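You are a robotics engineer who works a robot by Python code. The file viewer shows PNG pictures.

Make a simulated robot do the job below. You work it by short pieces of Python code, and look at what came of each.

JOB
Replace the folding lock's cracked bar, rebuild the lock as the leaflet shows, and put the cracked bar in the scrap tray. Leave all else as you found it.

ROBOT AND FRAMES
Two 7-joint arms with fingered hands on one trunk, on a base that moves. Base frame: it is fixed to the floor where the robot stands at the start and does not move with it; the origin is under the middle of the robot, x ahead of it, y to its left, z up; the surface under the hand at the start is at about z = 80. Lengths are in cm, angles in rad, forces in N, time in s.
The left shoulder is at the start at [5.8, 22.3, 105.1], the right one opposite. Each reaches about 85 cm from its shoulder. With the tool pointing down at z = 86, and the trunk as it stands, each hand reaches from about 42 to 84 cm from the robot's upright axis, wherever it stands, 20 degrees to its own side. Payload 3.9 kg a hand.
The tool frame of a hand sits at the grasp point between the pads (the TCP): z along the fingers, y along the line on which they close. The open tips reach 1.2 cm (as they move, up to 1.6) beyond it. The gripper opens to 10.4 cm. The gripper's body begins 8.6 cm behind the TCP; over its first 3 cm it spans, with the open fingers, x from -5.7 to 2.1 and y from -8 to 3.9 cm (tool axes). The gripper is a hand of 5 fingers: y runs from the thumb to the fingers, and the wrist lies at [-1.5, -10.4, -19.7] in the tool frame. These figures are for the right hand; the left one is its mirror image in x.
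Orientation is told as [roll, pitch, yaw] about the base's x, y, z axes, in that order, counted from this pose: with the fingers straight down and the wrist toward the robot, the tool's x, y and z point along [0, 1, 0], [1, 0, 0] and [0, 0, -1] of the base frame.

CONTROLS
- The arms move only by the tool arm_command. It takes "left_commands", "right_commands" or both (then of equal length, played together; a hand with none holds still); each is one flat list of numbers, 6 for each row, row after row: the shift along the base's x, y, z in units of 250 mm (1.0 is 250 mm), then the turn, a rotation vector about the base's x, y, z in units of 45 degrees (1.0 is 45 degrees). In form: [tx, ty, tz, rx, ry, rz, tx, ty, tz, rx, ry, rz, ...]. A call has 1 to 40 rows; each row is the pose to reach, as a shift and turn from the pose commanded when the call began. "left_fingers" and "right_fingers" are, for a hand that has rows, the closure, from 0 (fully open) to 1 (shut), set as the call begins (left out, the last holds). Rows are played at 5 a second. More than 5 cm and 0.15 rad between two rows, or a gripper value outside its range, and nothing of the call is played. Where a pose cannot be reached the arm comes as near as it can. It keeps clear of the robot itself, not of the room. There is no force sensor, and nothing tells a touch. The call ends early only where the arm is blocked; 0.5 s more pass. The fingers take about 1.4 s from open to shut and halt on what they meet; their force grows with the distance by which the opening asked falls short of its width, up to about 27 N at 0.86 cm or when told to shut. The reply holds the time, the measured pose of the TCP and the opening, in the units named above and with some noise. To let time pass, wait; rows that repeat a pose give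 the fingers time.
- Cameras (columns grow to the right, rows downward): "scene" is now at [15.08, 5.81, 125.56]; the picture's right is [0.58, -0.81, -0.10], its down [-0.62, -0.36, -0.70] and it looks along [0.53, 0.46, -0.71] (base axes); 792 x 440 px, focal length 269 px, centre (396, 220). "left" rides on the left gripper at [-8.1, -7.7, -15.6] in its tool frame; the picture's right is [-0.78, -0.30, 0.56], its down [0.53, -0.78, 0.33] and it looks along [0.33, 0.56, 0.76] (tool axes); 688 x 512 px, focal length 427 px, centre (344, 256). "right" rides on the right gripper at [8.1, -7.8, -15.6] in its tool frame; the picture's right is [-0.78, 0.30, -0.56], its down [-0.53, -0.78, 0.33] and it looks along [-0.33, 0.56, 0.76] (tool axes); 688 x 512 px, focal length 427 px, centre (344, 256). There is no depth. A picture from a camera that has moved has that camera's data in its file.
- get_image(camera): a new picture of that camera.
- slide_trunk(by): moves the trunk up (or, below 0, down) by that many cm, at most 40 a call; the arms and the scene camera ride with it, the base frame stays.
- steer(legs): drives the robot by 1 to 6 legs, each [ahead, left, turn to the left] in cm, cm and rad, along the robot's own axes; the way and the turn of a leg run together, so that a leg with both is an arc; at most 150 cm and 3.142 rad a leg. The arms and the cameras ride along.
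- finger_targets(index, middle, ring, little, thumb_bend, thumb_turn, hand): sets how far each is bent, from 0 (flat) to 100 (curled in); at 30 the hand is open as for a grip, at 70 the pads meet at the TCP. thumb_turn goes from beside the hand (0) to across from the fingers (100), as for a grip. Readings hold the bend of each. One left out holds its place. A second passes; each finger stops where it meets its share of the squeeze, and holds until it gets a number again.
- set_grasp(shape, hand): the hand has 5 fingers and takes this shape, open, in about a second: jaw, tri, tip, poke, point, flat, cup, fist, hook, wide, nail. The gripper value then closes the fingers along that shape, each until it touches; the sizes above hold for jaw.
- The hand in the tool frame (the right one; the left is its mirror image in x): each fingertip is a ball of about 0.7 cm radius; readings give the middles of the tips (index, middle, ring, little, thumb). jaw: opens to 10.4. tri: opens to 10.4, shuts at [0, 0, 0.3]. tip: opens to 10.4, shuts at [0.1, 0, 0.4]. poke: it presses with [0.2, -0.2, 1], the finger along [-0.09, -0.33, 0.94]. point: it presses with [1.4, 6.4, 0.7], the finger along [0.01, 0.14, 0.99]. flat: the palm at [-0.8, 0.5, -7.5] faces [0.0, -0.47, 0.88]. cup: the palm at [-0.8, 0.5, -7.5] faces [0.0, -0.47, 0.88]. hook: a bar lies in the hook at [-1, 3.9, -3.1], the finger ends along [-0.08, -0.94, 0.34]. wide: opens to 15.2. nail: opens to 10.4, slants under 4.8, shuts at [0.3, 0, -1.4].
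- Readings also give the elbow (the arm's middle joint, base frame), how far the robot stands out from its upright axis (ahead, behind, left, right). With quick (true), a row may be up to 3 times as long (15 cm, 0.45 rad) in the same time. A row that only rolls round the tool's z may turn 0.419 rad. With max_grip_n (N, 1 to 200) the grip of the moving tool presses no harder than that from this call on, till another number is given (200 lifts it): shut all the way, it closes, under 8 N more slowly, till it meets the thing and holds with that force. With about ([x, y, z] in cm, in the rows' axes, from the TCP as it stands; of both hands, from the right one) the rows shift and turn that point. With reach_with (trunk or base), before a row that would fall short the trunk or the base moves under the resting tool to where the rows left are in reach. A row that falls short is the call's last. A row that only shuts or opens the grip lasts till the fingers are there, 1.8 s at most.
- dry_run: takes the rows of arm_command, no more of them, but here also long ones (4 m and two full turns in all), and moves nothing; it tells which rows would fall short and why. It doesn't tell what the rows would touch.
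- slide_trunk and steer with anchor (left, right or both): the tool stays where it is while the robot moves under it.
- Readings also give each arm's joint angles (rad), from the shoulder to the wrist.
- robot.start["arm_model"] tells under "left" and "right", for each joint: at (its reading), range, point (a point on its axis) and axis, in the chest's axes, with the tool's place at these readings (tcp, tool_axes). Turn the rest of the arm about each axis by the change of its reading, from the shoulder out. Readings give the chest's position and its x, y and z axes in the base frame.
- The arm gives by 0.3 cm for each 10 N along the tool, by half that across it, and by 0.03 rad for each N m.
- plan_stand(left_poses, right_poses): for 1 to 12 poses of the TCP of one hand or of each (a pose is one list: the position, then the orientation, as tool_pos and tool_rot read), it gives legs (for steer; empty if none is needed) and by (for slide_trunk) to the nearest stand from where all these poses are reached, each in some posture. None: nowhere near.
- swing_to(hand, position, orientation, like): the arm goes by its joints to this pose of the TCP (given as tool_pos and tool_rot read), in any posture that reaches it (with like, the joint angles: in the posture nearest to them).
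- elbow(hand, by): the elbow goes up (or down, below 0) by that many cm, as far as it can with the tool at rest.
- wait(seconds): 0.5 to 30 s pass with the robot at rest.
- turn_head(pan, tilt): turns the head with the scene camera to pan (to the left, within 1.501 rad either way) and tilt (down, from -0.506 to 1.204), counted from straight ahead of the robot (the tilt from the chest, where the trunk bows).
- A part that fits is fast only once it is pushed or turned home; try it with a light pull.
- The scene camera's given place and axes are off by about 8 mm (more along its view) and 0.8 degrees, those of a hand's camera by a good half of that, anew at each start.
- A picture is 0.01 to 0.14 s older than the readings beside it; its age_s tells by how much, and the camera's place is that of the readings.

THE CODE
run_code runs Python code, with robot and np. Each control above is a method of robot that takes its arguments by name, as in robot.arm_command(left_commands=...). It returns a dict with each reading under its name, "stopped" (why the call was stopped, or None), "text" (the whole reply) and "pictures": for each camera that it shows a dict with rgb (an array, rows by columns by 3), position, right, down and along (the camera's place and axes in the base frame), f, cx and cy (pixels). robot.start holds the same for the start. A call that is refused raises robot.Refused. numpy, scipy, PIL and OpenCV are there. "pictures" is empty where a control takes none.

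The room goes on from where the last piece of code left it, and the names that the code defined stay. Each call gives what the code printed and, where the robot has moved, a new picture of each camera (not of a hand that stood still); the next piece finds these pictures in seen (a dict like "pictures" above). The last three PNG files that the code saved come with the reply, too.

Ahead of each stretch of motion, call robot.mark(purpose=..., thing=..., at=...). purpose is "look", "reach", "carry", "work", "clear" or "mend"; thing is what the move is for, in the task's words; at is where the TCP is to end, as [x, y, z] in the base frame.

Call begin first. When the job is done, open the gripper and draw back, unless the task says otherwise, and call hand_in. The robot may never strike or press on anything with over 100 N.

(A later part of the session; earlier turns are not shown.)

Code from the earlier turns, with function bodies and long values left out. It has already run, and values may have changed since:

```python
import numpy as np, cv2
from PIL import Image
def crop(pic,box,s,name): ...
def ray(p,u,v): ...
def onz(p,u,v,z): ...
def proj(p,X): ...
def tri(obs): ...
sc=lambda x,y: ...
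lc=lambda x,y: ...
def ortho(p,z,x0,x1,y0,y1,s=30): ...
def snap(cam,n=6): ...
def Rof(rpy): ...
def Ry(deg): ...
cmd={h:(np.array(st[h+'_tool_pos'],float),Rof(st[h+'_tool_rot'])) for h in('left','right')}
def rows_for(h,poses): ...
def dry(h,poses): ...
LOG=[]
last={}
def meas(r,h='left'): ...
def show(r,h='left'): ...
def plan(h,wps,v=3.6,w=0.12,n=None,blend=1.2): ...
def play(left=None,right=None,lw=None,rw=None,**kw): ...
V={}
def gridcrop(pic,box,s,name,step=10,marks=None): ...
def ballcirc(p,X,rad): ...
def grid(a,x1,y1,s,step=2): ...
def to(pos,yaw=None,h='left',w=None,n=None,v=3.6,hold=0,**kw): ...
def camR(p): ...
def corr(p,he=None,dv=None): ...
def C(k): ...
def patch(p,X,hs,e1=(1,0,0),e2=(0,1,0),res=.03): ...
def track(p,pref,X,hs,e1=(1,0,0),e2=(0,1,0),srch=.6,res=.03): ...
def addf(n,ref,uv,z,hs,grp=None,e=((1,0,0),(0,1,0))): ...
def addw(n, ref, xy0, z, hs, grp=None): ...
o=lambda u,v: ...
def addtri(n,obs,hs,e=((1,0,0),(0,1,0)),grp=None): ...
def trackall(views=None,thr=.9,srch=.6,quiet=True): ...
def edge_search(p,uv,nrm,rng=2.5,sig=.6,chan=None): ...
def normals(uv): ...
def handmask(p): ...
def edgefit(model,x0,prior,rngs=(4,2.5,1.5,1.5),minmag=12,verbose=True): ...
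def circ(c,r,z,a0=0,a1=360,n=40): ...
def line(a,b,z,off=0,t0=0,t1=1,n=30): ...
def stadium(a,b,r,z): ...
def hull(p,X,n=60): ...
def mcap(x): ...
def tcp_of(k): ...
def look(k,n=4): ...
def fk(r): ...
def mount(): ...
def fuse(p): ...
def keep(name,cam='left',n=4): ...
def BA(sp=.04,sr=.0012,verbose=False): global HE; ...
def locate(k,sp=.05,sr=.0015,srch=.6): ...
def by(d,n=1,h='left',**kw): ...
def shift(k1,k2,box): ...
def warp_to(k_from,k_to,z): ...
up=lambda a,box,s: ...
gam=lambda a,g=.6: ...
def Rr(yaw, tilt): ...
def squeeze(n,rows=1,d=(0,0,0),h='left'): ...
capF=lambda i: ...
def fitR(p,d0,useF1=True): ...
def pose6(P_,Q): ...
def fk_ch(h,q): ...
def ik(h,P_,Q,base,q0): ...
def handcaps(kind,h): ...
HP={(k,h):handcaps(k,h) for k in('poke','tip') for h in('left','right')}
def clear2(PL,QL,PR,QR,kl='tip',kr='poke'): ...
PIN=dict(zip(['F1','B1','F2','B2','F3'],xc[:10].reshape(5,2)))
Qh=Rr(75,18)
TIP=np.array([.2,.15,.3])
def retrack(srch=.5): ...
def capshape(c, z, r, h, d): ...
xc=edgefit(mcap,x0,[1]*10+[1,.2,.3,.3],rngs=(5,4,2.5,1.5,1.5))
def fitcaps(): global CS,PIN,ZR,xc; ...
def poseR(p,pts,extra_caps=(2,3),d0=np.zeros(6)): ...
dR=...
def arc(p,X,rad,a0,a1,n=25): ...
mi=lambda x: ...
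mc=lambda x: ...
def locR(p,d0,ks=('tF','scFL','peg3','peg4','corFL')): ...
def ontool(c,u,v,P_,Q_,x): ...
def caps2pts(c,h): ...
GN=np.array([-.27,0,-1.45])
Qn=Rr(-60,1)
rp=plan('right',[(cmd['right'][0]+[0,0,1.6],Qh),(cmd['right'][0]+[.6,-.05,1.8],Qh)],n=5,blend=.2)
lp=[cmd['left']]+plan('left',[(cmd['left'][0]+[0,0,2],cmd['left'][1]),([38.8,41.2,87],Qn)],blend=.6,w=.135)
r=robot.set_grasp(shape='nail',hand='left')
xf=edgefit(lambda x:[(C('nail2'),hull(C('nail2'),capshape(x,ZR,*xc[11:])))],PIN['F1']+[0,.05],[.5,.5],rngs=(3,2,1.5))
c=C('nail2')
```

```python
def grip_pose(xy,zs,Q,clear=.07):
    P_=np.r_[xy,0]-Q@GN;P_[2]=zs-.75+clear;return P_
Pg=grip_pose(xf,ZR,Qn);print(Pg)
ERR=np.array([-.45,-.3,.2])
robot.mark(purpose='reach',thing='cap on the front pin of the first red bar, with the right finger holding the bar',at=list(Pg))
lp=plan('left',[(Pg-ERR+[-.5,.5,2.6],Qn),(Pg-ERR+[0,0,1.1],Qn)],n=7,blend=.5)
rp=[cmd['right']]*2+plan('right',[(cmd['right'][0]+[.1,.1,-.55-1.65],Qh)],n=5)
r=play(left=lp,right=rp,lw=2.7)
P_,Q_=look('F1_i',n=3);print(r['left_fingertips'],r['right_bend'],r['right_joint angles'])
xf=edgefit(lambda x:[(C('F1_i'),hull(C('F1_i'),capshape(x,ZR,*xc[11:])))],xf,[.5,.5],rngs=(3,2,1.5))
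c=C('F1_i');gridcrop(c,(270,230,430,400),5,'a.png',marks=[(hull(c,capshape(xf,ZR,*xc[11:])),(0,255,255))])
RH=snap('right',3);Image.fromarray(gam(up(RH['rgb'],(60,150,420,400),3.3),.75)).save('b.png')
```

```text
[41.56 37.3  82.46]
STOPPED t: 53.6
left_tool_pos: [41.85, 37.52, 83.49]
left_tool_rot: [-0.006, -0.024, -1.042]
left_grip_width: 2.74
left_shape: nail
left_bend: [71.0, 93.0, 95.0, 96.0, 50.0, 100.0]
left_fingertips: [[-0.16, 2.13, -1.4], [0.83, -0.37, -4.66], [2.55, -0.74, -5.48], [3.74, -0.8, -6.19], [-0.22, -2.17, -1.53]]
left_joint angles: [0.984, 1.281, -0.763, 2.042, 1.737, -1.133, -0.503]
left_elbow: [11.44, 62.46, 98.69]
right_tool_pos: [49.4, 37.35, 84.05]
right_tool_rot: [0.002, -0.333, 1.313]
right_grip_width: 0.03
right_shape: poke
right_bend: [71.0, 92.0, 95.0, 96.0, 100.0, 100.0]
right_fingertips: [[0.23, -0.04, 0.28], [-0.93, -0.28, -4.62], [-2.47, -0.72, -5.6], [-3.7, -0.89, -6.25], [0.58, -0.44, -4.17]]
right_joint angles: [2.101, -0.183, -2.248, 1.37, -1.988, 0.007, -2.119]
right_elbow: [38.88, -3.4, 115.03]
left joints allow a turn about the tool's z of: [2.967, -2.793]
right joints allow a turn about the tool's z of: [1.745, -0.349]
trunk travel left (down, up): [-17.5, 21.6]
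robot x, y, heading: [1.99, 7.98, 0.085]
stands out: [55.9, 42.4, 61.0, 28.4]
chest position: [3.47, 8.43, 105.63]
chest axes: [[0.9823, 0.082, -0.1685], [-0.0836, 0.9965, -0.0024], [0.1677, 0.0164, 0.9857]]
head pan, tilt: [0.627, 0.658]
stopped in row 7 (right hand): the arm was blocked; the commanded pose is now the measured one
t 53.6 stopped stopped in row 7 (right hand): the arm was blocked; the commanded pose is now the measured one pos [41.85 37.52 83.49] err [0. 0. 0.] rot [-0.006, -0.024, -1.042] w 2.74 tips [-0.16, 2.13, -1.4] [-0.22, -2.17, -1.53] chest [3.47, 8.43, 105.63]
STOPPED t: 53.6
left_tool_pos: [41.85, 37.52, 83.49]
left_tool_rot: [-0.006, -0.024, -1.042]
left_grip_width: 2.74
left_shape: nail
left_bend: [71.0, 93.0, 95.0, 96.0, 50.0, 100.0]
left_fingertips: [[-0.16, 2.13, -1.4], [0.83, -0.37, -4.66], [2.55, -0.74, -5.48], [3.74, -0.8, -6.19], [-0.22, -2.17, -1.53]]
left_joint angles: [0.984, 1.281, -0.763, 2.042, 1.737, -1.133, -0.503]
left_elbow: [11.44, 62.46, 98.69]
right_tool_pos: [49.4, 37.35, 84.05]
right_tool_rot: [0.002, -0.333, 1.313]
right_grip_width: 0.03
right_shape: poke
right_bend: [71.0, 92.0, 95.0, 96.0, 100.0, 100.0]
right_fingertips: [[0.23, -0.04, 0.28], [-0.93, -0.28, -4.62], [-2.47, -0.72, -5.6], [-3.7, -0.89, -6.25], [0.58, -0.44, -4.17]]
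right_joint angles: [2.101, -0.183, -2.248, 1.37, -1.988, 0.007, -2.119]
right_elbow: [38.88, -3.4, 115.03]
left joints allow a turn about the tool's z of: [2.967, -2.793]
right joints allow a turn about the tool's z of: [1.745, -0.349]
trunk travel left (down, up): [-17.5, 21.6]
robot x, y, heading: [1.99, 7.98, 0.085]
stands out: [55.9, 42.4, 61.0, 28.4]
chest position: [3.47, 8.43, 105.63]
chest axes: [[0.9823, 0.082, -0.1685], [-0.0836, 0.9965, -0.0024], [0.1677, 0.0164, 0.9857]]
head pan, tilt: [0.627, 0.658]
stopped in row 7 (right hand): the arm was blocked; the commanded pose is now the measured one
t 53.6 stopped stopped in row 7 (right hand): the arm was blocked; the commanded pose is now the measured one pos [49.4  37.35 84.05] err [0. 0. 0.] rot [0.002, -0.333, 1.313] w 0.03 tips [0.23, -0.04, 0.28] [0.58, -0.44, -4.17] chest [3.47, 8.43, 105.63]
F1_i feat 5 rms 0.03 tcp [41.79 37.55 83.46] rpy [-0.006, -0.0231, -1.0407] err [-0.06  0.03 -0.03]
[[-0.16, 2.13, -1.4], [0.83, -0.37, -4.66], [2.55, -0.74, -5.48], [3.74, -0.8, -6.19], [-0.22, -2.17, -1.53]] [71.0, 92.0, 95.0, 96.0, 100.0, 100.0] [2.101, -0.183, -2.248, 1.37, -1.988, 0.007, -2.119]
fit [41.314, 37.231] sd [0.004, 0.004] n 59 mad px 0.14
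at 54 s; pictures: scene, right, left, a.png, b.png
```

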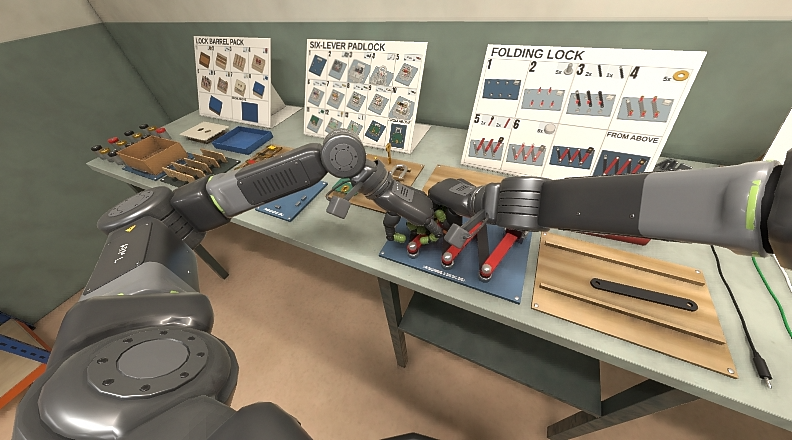

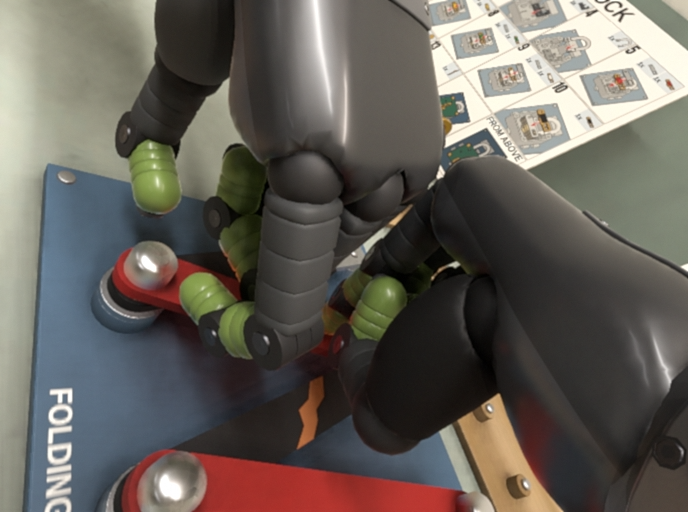

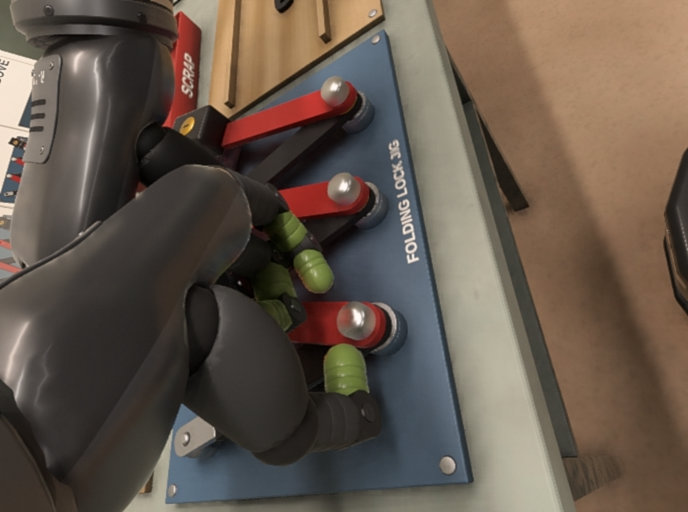

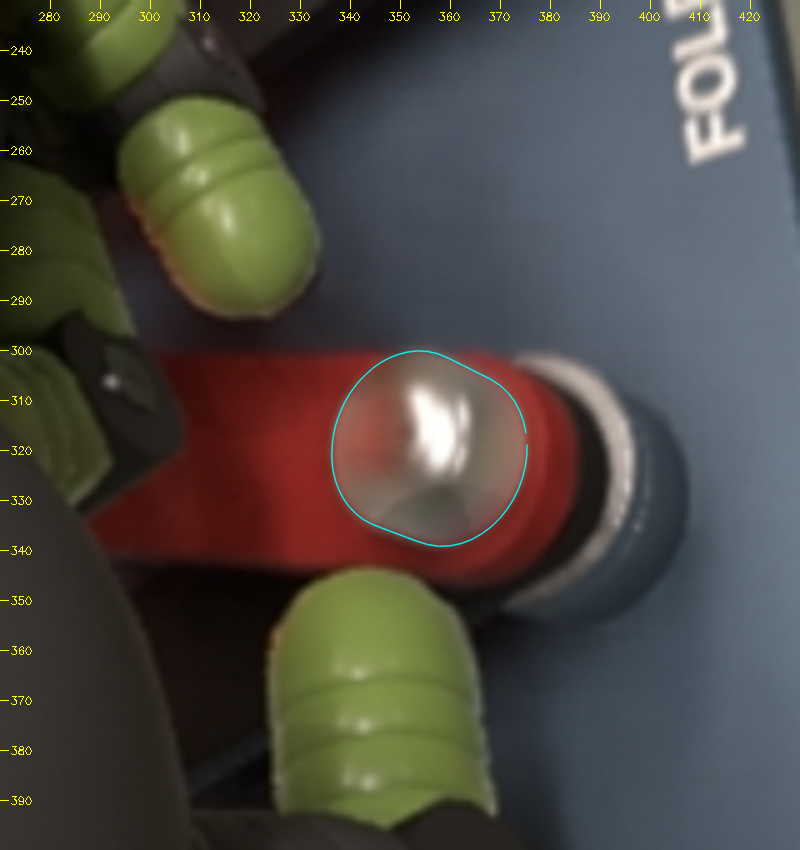

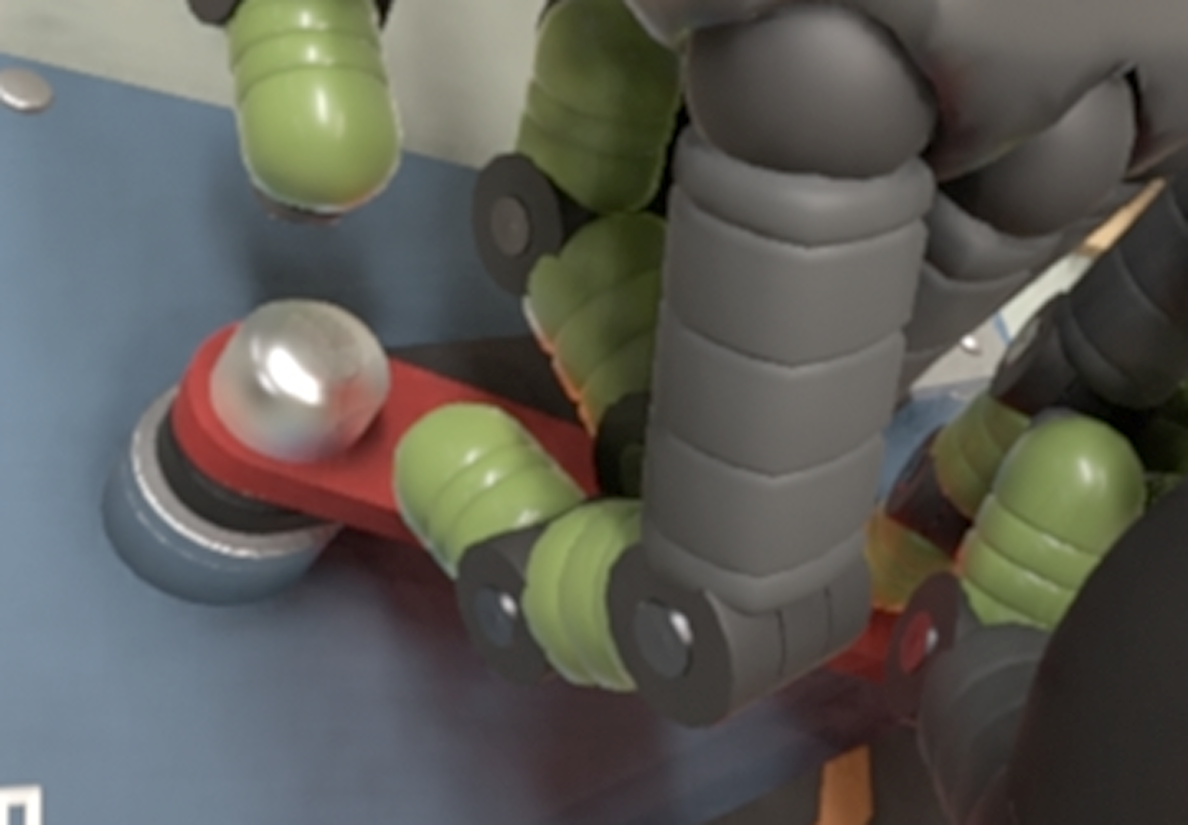

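```python
def play(left=None,right=None,lw=None,rw=None,**kw):
    a={}
    if left is not None and right is not None:
        n=max(len(left),len(right));left=left+[left[-1]]*(n-len(left));right=right+[right[-1]]*(n-len(right))
    if left is not None:
        a['left_commands']=rows_for('left',left)
        if lw is not None:a['left_fingers']=float(np.clip(1-lw/10.4,0,1))
    if right is not None:
        a['right_commands']=rows_for('right',right)
        if rw is not None:a['right_fingers']=float(np.clip(1-rw/10.4,0,1))
    r=robot.arm_command(**a,**kw)
    for h,ps in(('left',left),('right',right)):
        if ps is not None:
            cmd[h]=(np.array(ps[-1][0]),ps[-1][1])
            if r['stopped']: cmd[h]=meas(r,h)
            show(r,h)
    last['r']=r;LOG.append(r);return r
Pg=grip_pose(xf,ZR,Qn)
p0=cmd['right'][0];Qh=Rr(75,18)
rp=plan('right',[(p0+[-.1,-.1,.3],Qh),(p0+[-.3,-.4,.3],Qh),(p0+[-.3,-.42,-1.35],Qh)],n=5,blend=.15)
ERR=np.array([-.25,-.2,.15])
lp=[cmd['left']]+plan('left',[(Pg-ERR+[0,0,.12],Qn)],n=4)
r=play(left=lp,right=rp)
P_,Q_=look('F1_j',n=3);print('target',Pg,r['right_bend'])
xf=edgefit(lambda x:[(C('F1_j'),hull(C('F1_j'),capshape(x,ZR,*xc[11:])))],xf,[.5,.5],rngs=(3,2,1.5))
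c=C('F1_j');gridcrop(c,(270,230,430,400),5,'a.png',marks=[(hull(c,capshape(xf,ZR,*xc[11:])),(0,255,255))])
RH=snap('right',3);Image.fromarray(gam(up(RH['rgb'],(60,150,420,400),3.3),.75)).save('b.png')
```

```text
t 56.9 stopped None pos [41.89 37.49 82.54] err [ 0.08 -0.05  0.11] rot [0.003, -0.012, -1.05] w 2.72 tips [-0.16, 2.13, -1.4] [-0.22, -2.17, -1.53] chest [3.24, 8.31, 105.61]
t 56.9 stopped None pos [49.13 36.95 83.98] err [0.03 0.02 1.28] rot [0.005, -0.339, 1.301] w 0.03 tips [0.18, 0.21, 0.33] [0.58, -0.31, -4.08] chest [3.24, 8.31, 105.61]
F1_j feat 5 rms 0.05 tcp [41.78 37.45 82.48] rpy [0.0017, -0.0133, -1.0496] err [-0.03 -0.09  0.05]
target [41.56 37.34 82.46] [71.0, 92.0, 95.0, 96.0, 100.0, 100.0]
fit [41.298, 37.221] sd [0.003, 0.004] n 55 mad px 0.1
at 57 s; pictures: scene, left, a.png, b.png
```

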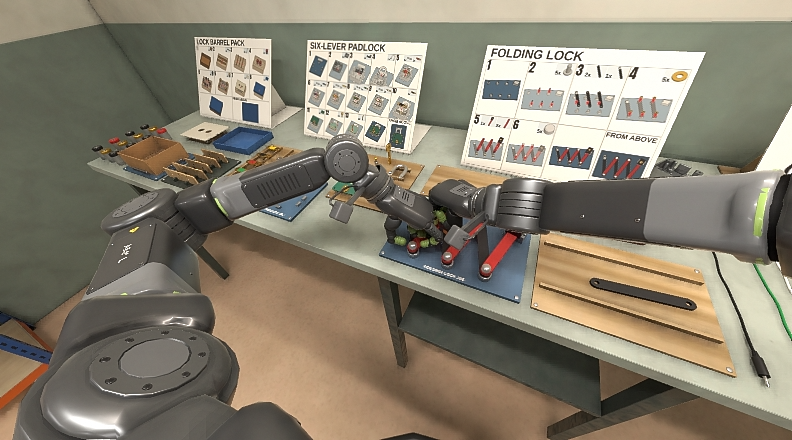

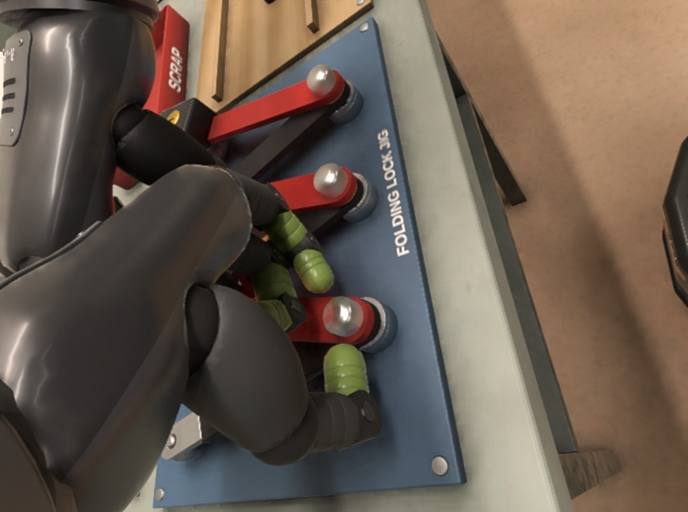

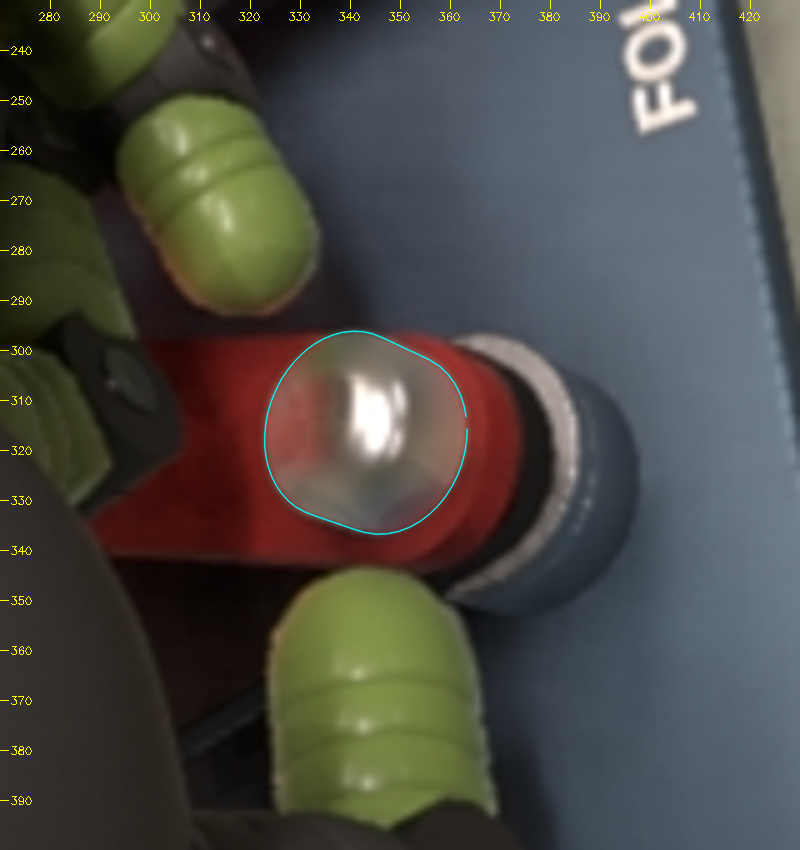

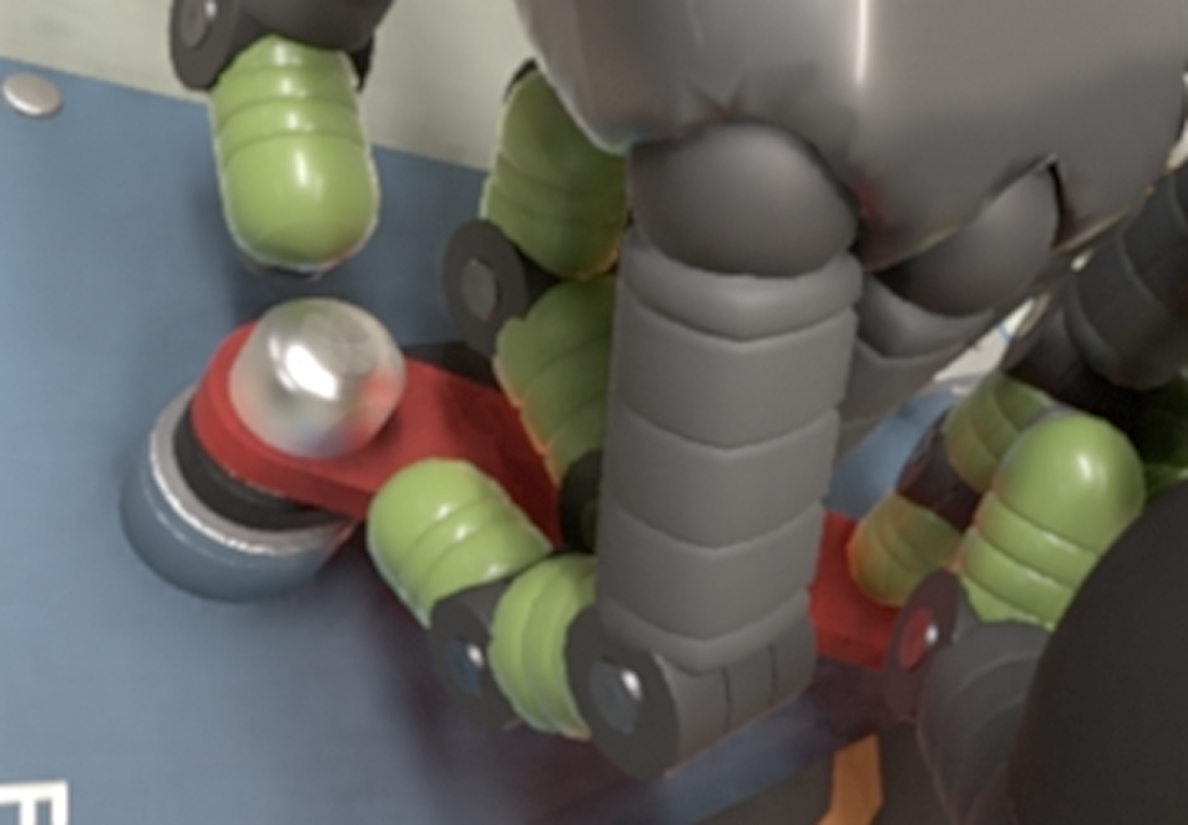

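```python
Pg=grip_pose(xf,ZR,Qn);d=Pg-P_;d[2]=0
robot.mark(purpose='work',thing='cap on the front pin of the first red bar: pull it off',at=list(Pg+[0,0,1.2]))
lp=[(cmd['left'][0]+d,cmd['left'][1])]*5
r=play(left=lp,right=[(cmd['right'][0]+[0,0,-.12],Qh)],lw=0,max_grip_n=14)
if r['left_grip_width']>1.55 and not r['stopped']: r=play(left=[cmd['left']]*2)
L1=snap('left',1);RH1=snap('right',1)
if r['left_grip_width']<1.55 and not r['stopped']:
    p0,Q=cmd['left']
    r=play(left=[(p0,Q),(p0+[0,0,.55],Q),(p0+[0,0,1.1],Q)],lw=0,max_grip_n=24);show(r,'right')
L2=snap('left',1);RH2=snap('right',1)
Image.fromarray(gam(np.hstack([up(q['rgb'],(90,190,260,360),4) for q in(RH1,RH2)]),.75)).save('b.png')
Image.fromarray(np.hstack([up(q['rgb'],(290,250,420,390),5) for q in(L1,L2)])).save('a.png')
```

```text
t 59.3 stopped None pos [41.7  37.35 82.66] err [ 0.13 -0.08  0.23] rot [0.004, -0.016, -1.049] w 0.93 tips [-0.5, 1.07, -1.29] [-0.16, -1.33, -1.58] chest [3.26, 8.19, 105.64]
t 59.3 stopped None pos [49.13 36.91 83.97] err [ 0.03 -0.02  1.39] rot [0.002, -0.335, 1.302] w 0.03 tips [0.19, 0.17, 0.2] [0.6, -0.37, -4.14] chest [3.26, 8.19, 105.64]
t 61.0 stopped stopped in row 3 (right hand): the arm was blocked; the commanded pose is now the measured one pos [41.52 37.47 83.49] err [0. 0. 0.] rot [0.002, -0.014, -1.048] w 0.01 tips [-0.38, 0.68, -1.34] [-0.1, -0.71, -1.53] chest [3.26, 8.42, 105.62]
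t 61.0 stopped stopped in row 3 (right hand): the arm was blocked; the commanded pose is now the measured one pos [49.39 36.92 83.95] err [ 0.29 -0.01  1.37] rot [0.004, -0.336, 1.304] w 0.03 tips [0.19, 0.17, 0.2] [0.6, -0.37, -4.14] chest [3.26, 8.42, 105.62]
at 61 s; pictures: scene, left, b.png, a.png
```

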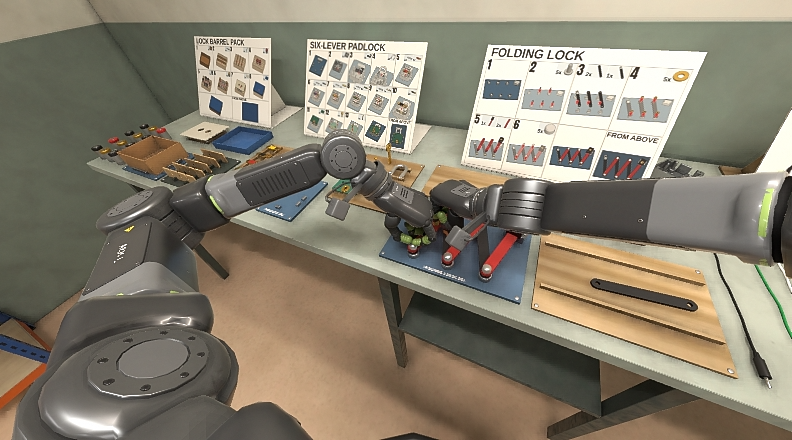

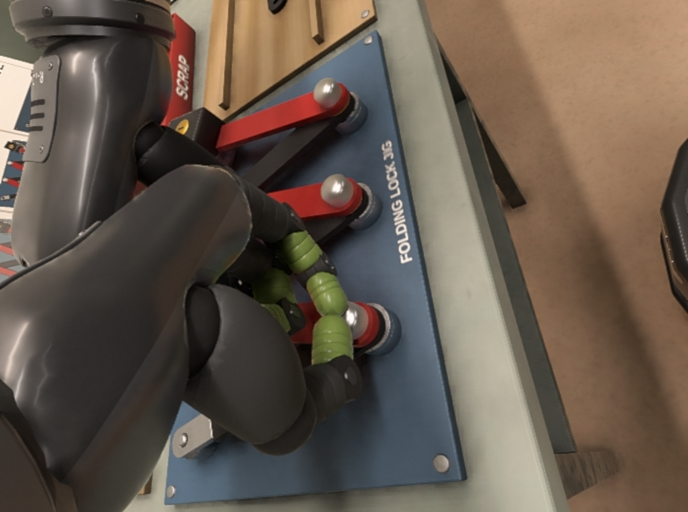

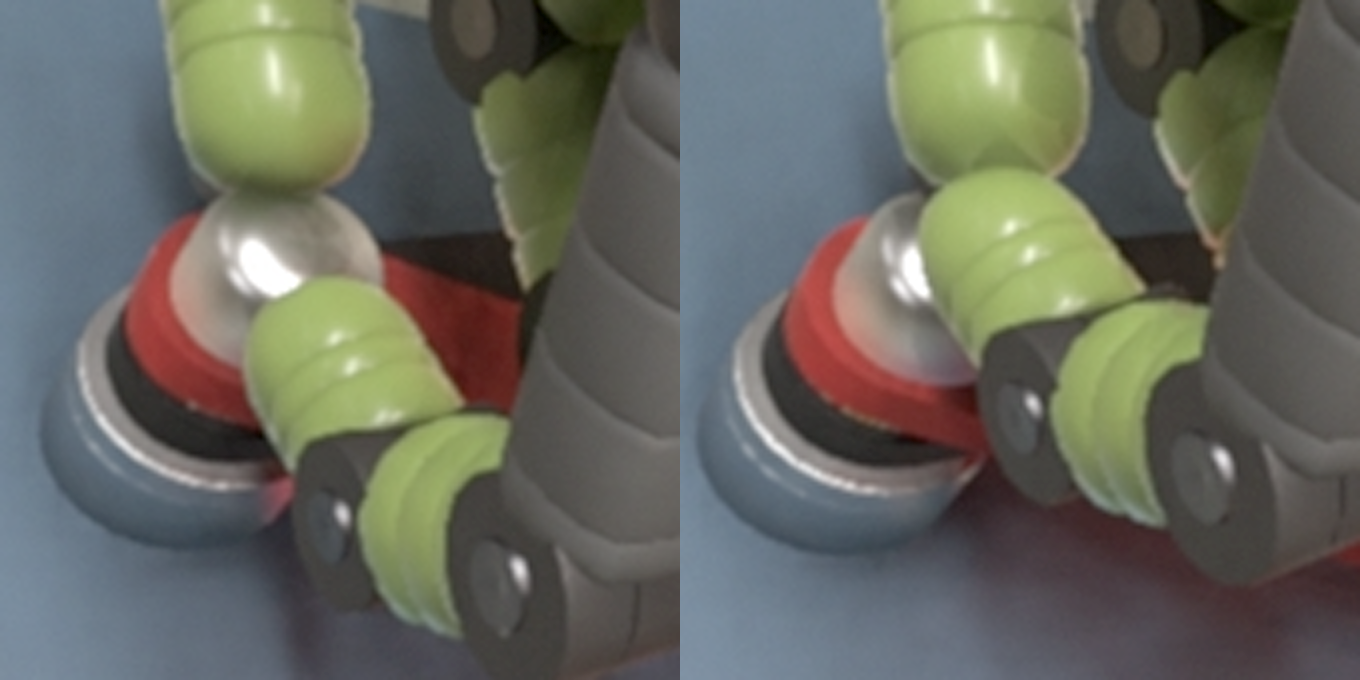

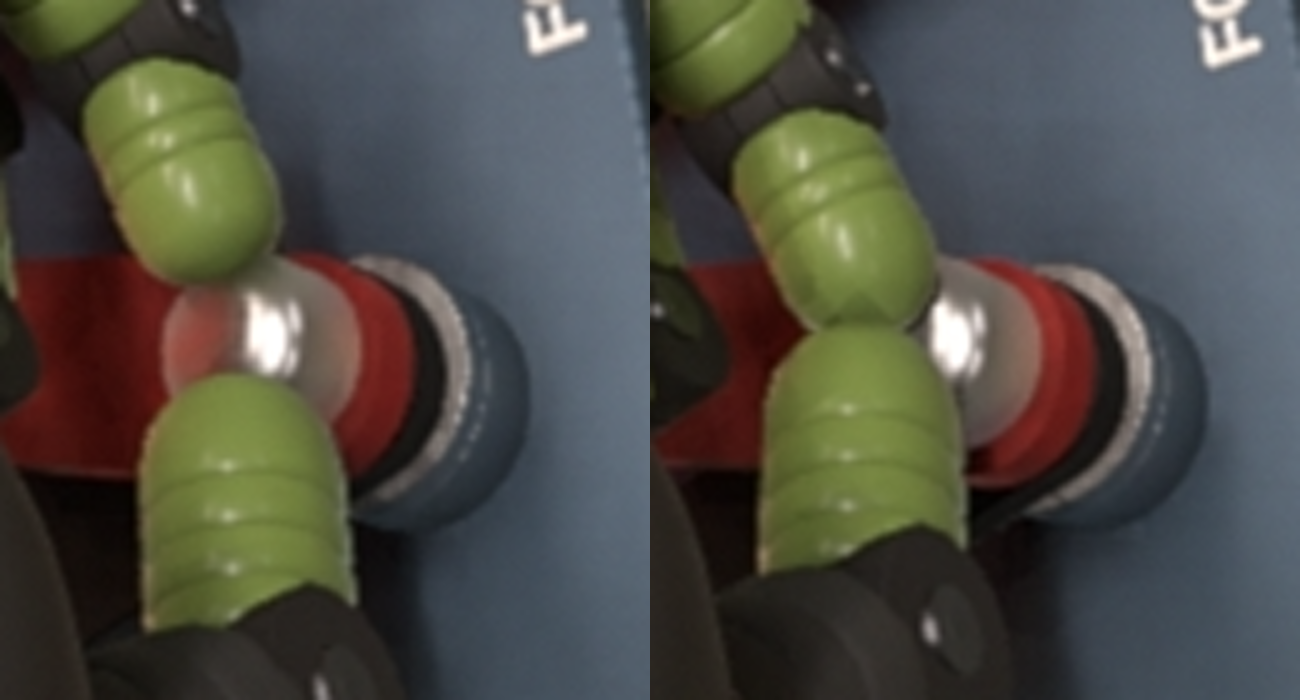

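```python
Qe=Rr(-75,2);HE_=-.15
Pe=np.r_[PIN['F1']+[-.05,.02],ZR+HE_]-Qe@GN
Ph=np.r_[48.7,33.85,0]-Qh@TIP;Ph[2]=83.35
print(Pe,Ph,clear2(Pe,Qe,Ph,Qh,'nail'),clear2(Pe+[0,0,1.5],Qe,Ph,Qh,'nail'),dry('right',[(Ph,Qh)]).split('\n')[0])
pr=meas(last['r'],'right');cmd['right']=pr
robot.mark(purpose='reach',thing='front end of the first red bar, with the right finger holding the cracked bar',at=list(Pe))
rp=plan('right',[(pr[0]+[0,0,1.],Qh),(Ph+[0,0,1.7],Qh),(Ph+[0,0,.6],Qh)],n=7,blend=.4)
lp=[(cmd['left'][0]+[0,0,.2],cmd['left'][1])]*3+plan('left',[(Pe+[0,0.1,1.7],Qe)],n=4)
r=play(left=lp,right=rp,lw=3.1)
P_,Q_=look('E1_a',n=3)
xf=edgefit(lambda x:[(C('E1_a'),hull(C('E1_a'),capshape(x,ZR,*xc[11:])))],xf,[.5,.5],rngs=(3,2,1.5))
c=C('E1_a');Pr,Qr=meas(r,'right');gridcrop(c,(230,150,430,400),4,'a.png',marks=[(hull(c,capshape(xf,ZR,*xc[11:])),(0,255,255))])
RH=snap('right',3);c=corr(RH,dR);Image.fromarray(gam(up(RH['rgb'],(60,100,460,512),2.7),.75)).save('b.png')
```

```text
[41.52 37.18 81.54] [48.83 33.57 83.35] 1.1884091942573547 0.9787089943976873 every row is in reach
t 63.6 stopped None pos [41.55 37.14 83.09] err [ 0.03 -0.14 -0.15] rot [0.002, -0.031, -1.309] w 3.06 tips [-0.2, 2.14, -1.31] [-0.13, -2.38, -1.52] chest [3.65, 8.49, 105.53]
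t 63.6 stopped None pos [48.82 33.5  83.82] err [-0.01 -0.07 -0.13] rot [-0.008, -0.311, 1.306] w 0.03 tips [0.27, -0.18, 0.18] [0.59, -0.28, -4.11] chest [3.65, 8.49, 105.53]
E1_a feat 4 rms 0.06 tcp [41.53 37.21 83.06] rpy [0.001, -0.0296, -1.3111] err [ 0.01 -0.06 -0.19]
fit [41.32, 37.173] sd [0.004, 0.003] n 60 mad px 0.13
at 64 s; pictures: scene, right, left, a.png, b.png
```

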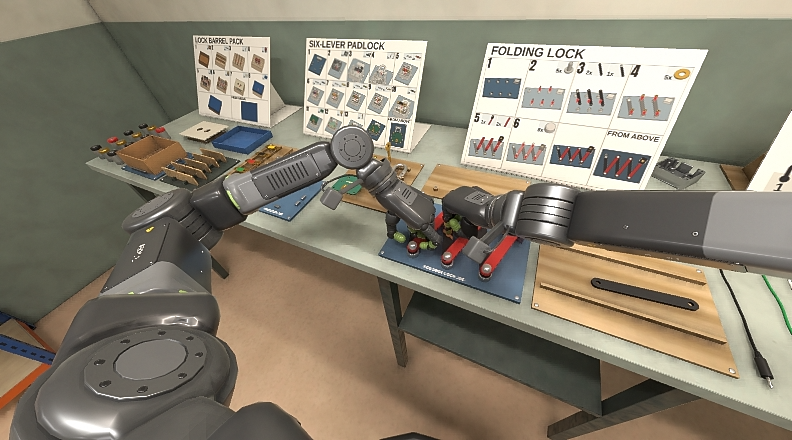

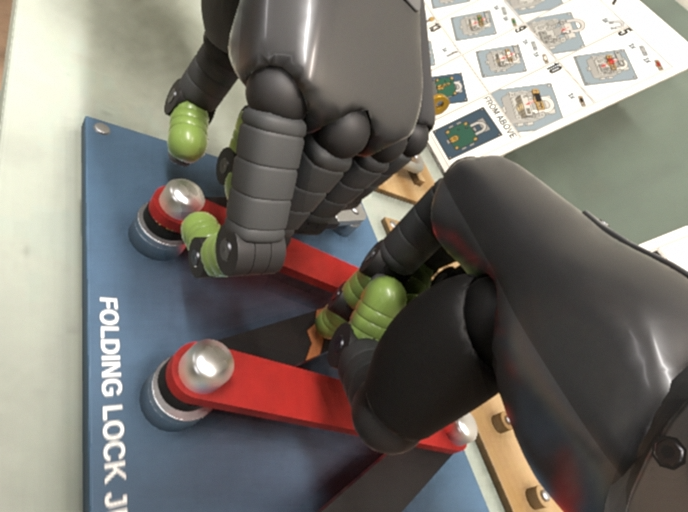

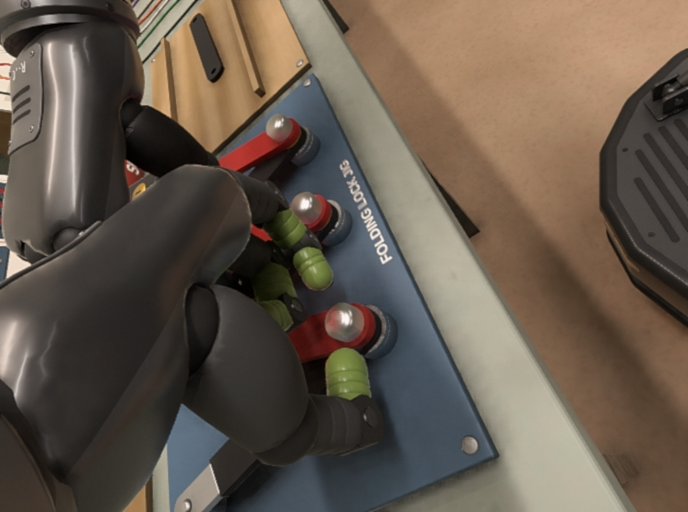

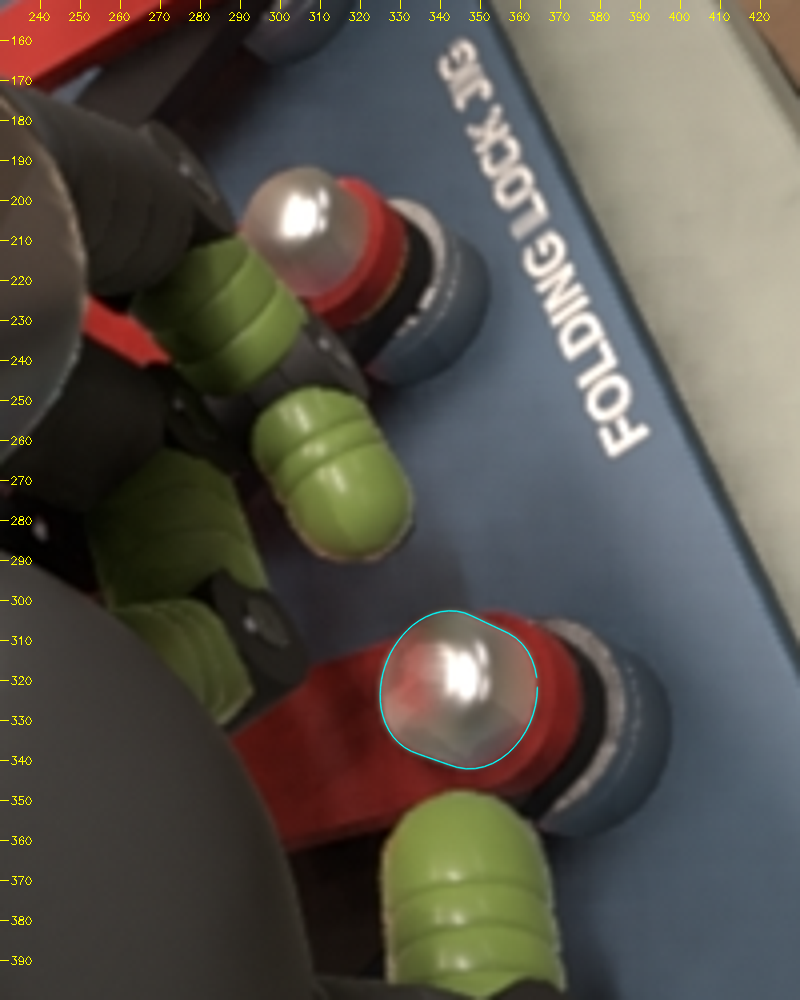

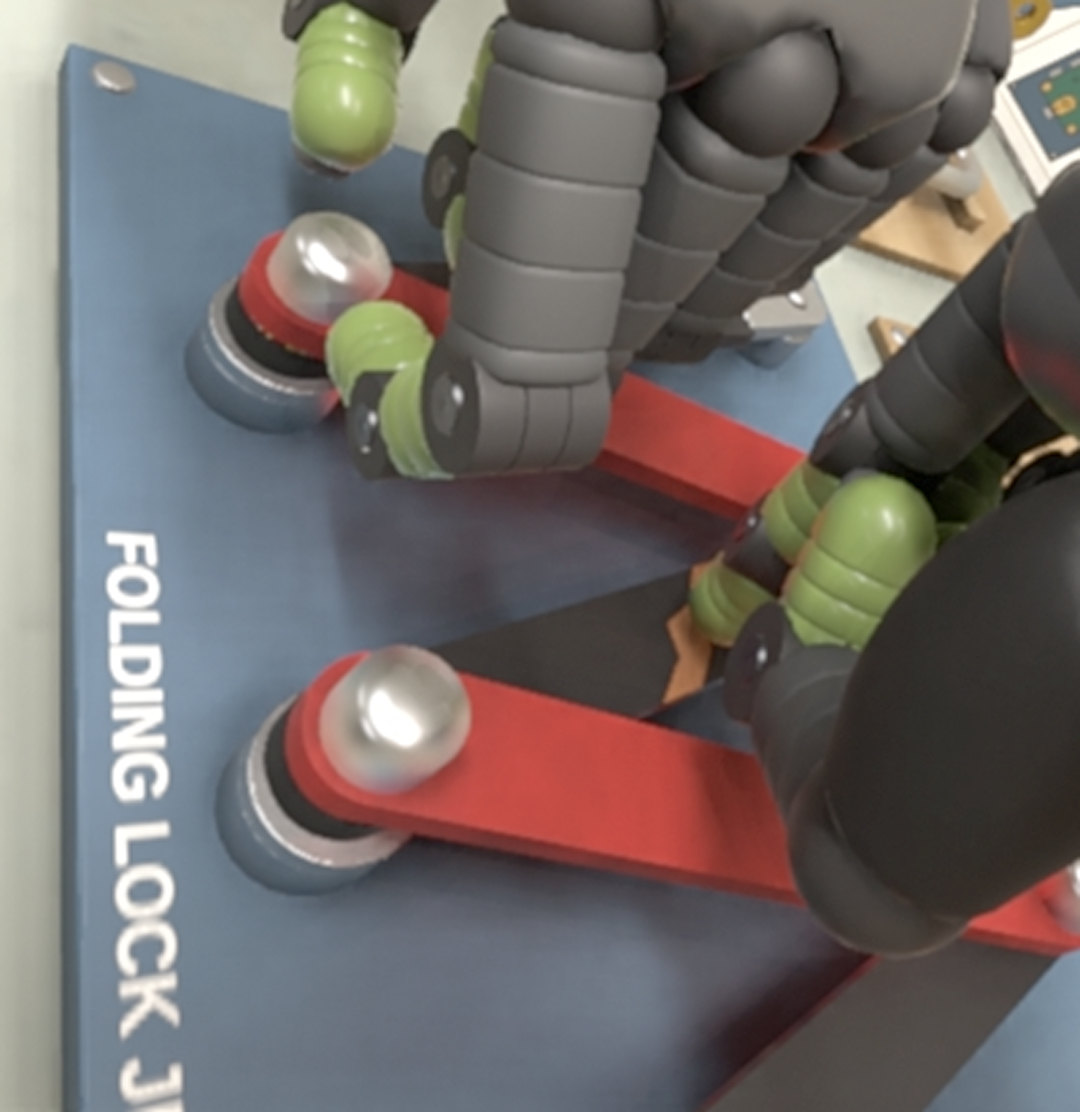

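```python
ERR=P_-cmd['left'][0]+np.array([-.1,-.12,.12])
robot.mark(purpose='work',thing='cracked bar: hold it down',at=list(Ph))
r=play(left=plan('left',[(Pe-ERR+[0,0,.03],Qe)],n=4),right=plan('right',[(cmd['right'][0]+[0,0,-1.5],Qh)],n=4))
P_,Q_=look('E1_b',n=3);print('target',Pe)
c=C('E1_b');gridcrop(c,(250,150,430,400),4,'a.png',marks=[(hull(c,capshape(xf,ZR,*xc[11:])),(0,255,255)),(hull(c,capF(2)),(0,255,255))])
RH0=snap('right',3);Image.fromarray(gam(up(RH0['rgb'],(100,100,400,450),3.2),.75)).save('b.png')
```

```text
t 65.1 stopped None pos [41.58 37.3  81.49] err [-0.04 -0.06 -0.15] rot [0.002, -0.031, -1.309] w 3.06 tips [-0.2, 2.14, -1.31] [-0.13, -2.38, -1.52] chest [3.32, 8.22, 105.47]
t 65.1 stopped None pos [48.79 33.55 83.45] err [-0.04 -0.02  1.  ] rot [-0.001, -0.329, 1.304] w 0.03 tips [0.38, 0.03, 0.3] [0.59, -0.28, -4.11] chest [3.32, 8.22, 105.47]
E1_b feat 5 rms 0.06 tcp [41.48 37.27 81.5 ] rpy [0.0032, -0.0307, -1.3119] err [-0.14 -0.09 -0.14]
target [41.52 37.18 81.54]
at 65 s; pictures: scene, right, left, a.png, b.png
```

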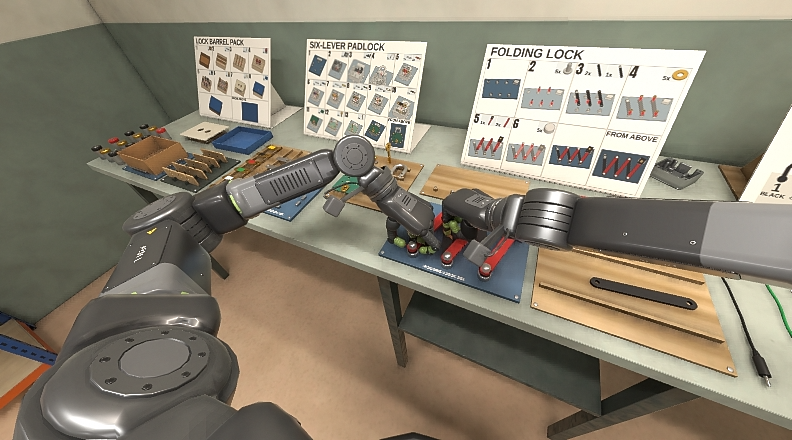

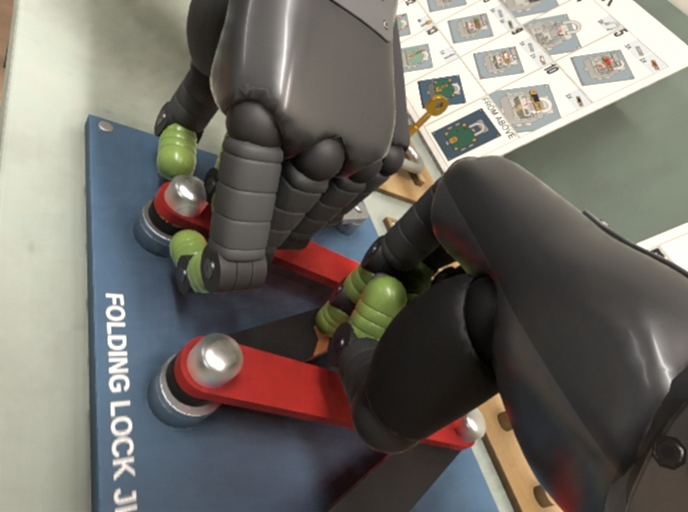

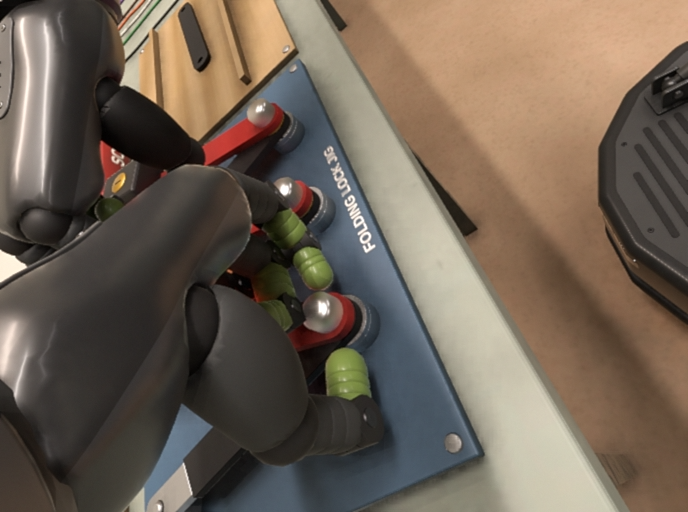

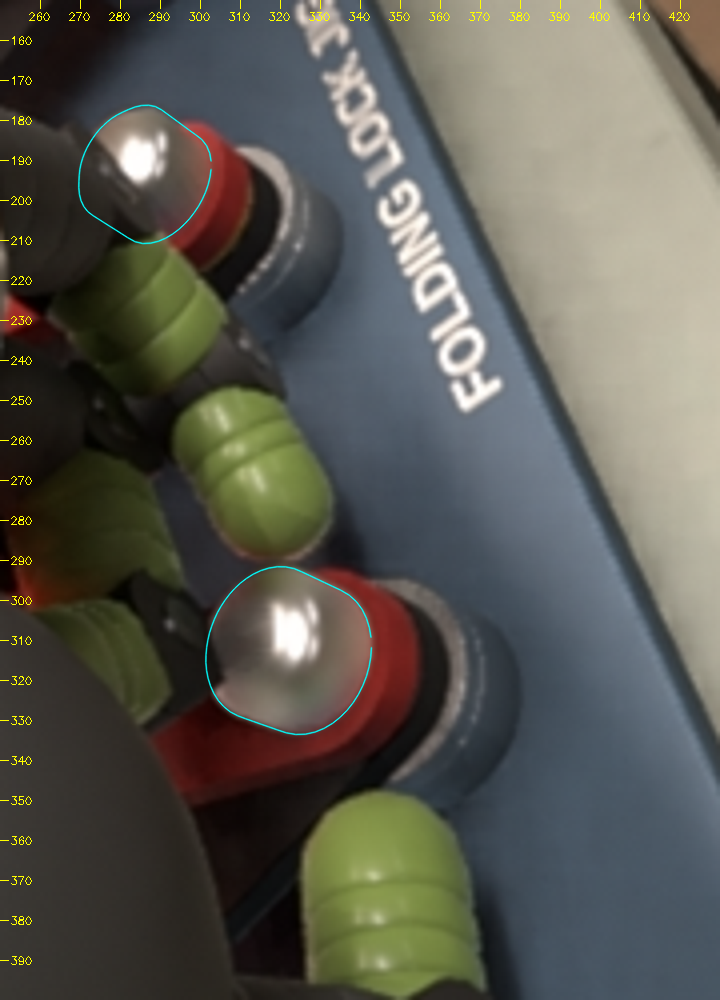

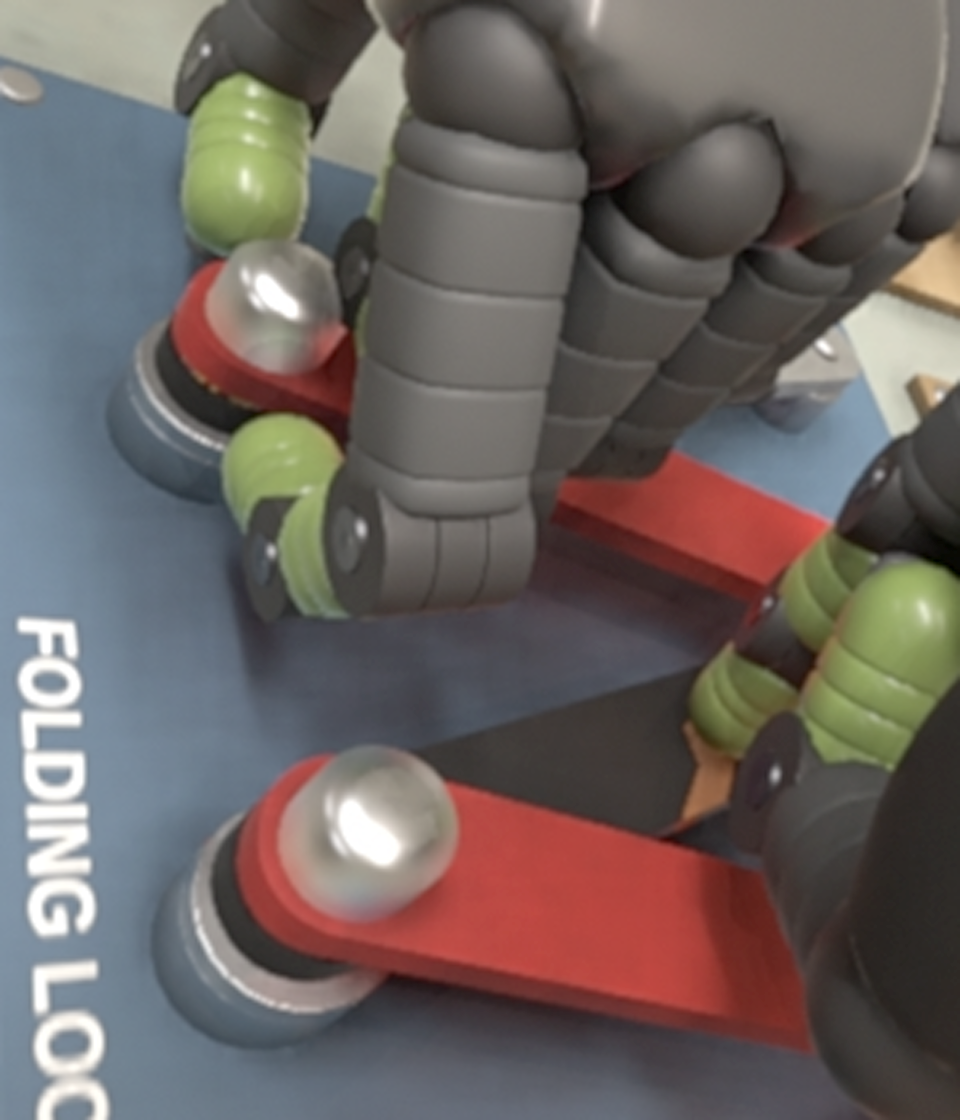

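```python
robot.mark(purpose='work',thing='first red bar: raise its front end to ease the cap off the back pin',at=list(Pe+[0,0,1.2]))
r=play(left=[(cmd['left'][0]+[0,-.06,0],Qe)]*5,lw=0,max_grip_n=14)
P0,_=look('E1_c',n=1);RH1=snap('right',1)
r=by([0,0,.6],n=3);show(r,'right')
P_,Q_=look('E1_d',n=1);RH2=snap('right',1)
Image.fromarray(gam(np.hstack([up(q['rgb'],(120,110,360,440),2.9) for q in(RH1,RH2)]),.75)).save('b.png')
Image.fromarray(np.hstack([up(V[k]['rgb'],(250,160,410,400),4) for k in('E1_c','E1_d')])).save('a.png')
```

```text
t 67.6 stopped None pos [41.46 37.25 81.63] err [-0.16 -0.05 -0.01] rot [0.002, -0.029, -1.309] w 1.36 tips [-0.43, 1.53, -1.12] [-0.27, -1.6, -1.46] chest [3.32, 8.2, 105.46]
E1_c feat 5 rms 0.06 tcp [41.42 37.31 81.61] rpy [0.0038, -0.0287, -1.3107] err [-0.19  0.01 -0.03]
t 68.5 stopped None pos [41.5  37.2  82.08] err [-0.12 -0.1  -0.16] rot [0.002, -0.029, -1.309] w 1.29 tips [-0.33, 1.4, -1.18] [-0.32, -1.65, -1.39] chest [3.31, 8.22, 105.46]
t 68.5 stopped None pos [48.74 33.51 83.41] err [-0.09 -0.06  0.96] rot [-0.001, -0.323, 1.303] w 0.03 tips [0.3, -0.02, 0.34] [0.64, -0.48, -4.17] chest [3.31, 8.22, 105.46]
E1_d feat 5 rms 0.08 tcp [41.43 37.25 82.02] rpy [0.0027, -0.0285, -1.3123] err [-0.19 -0.05 -0.22]
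at 69 s; pictures: scene, left, b.png, a.png
```

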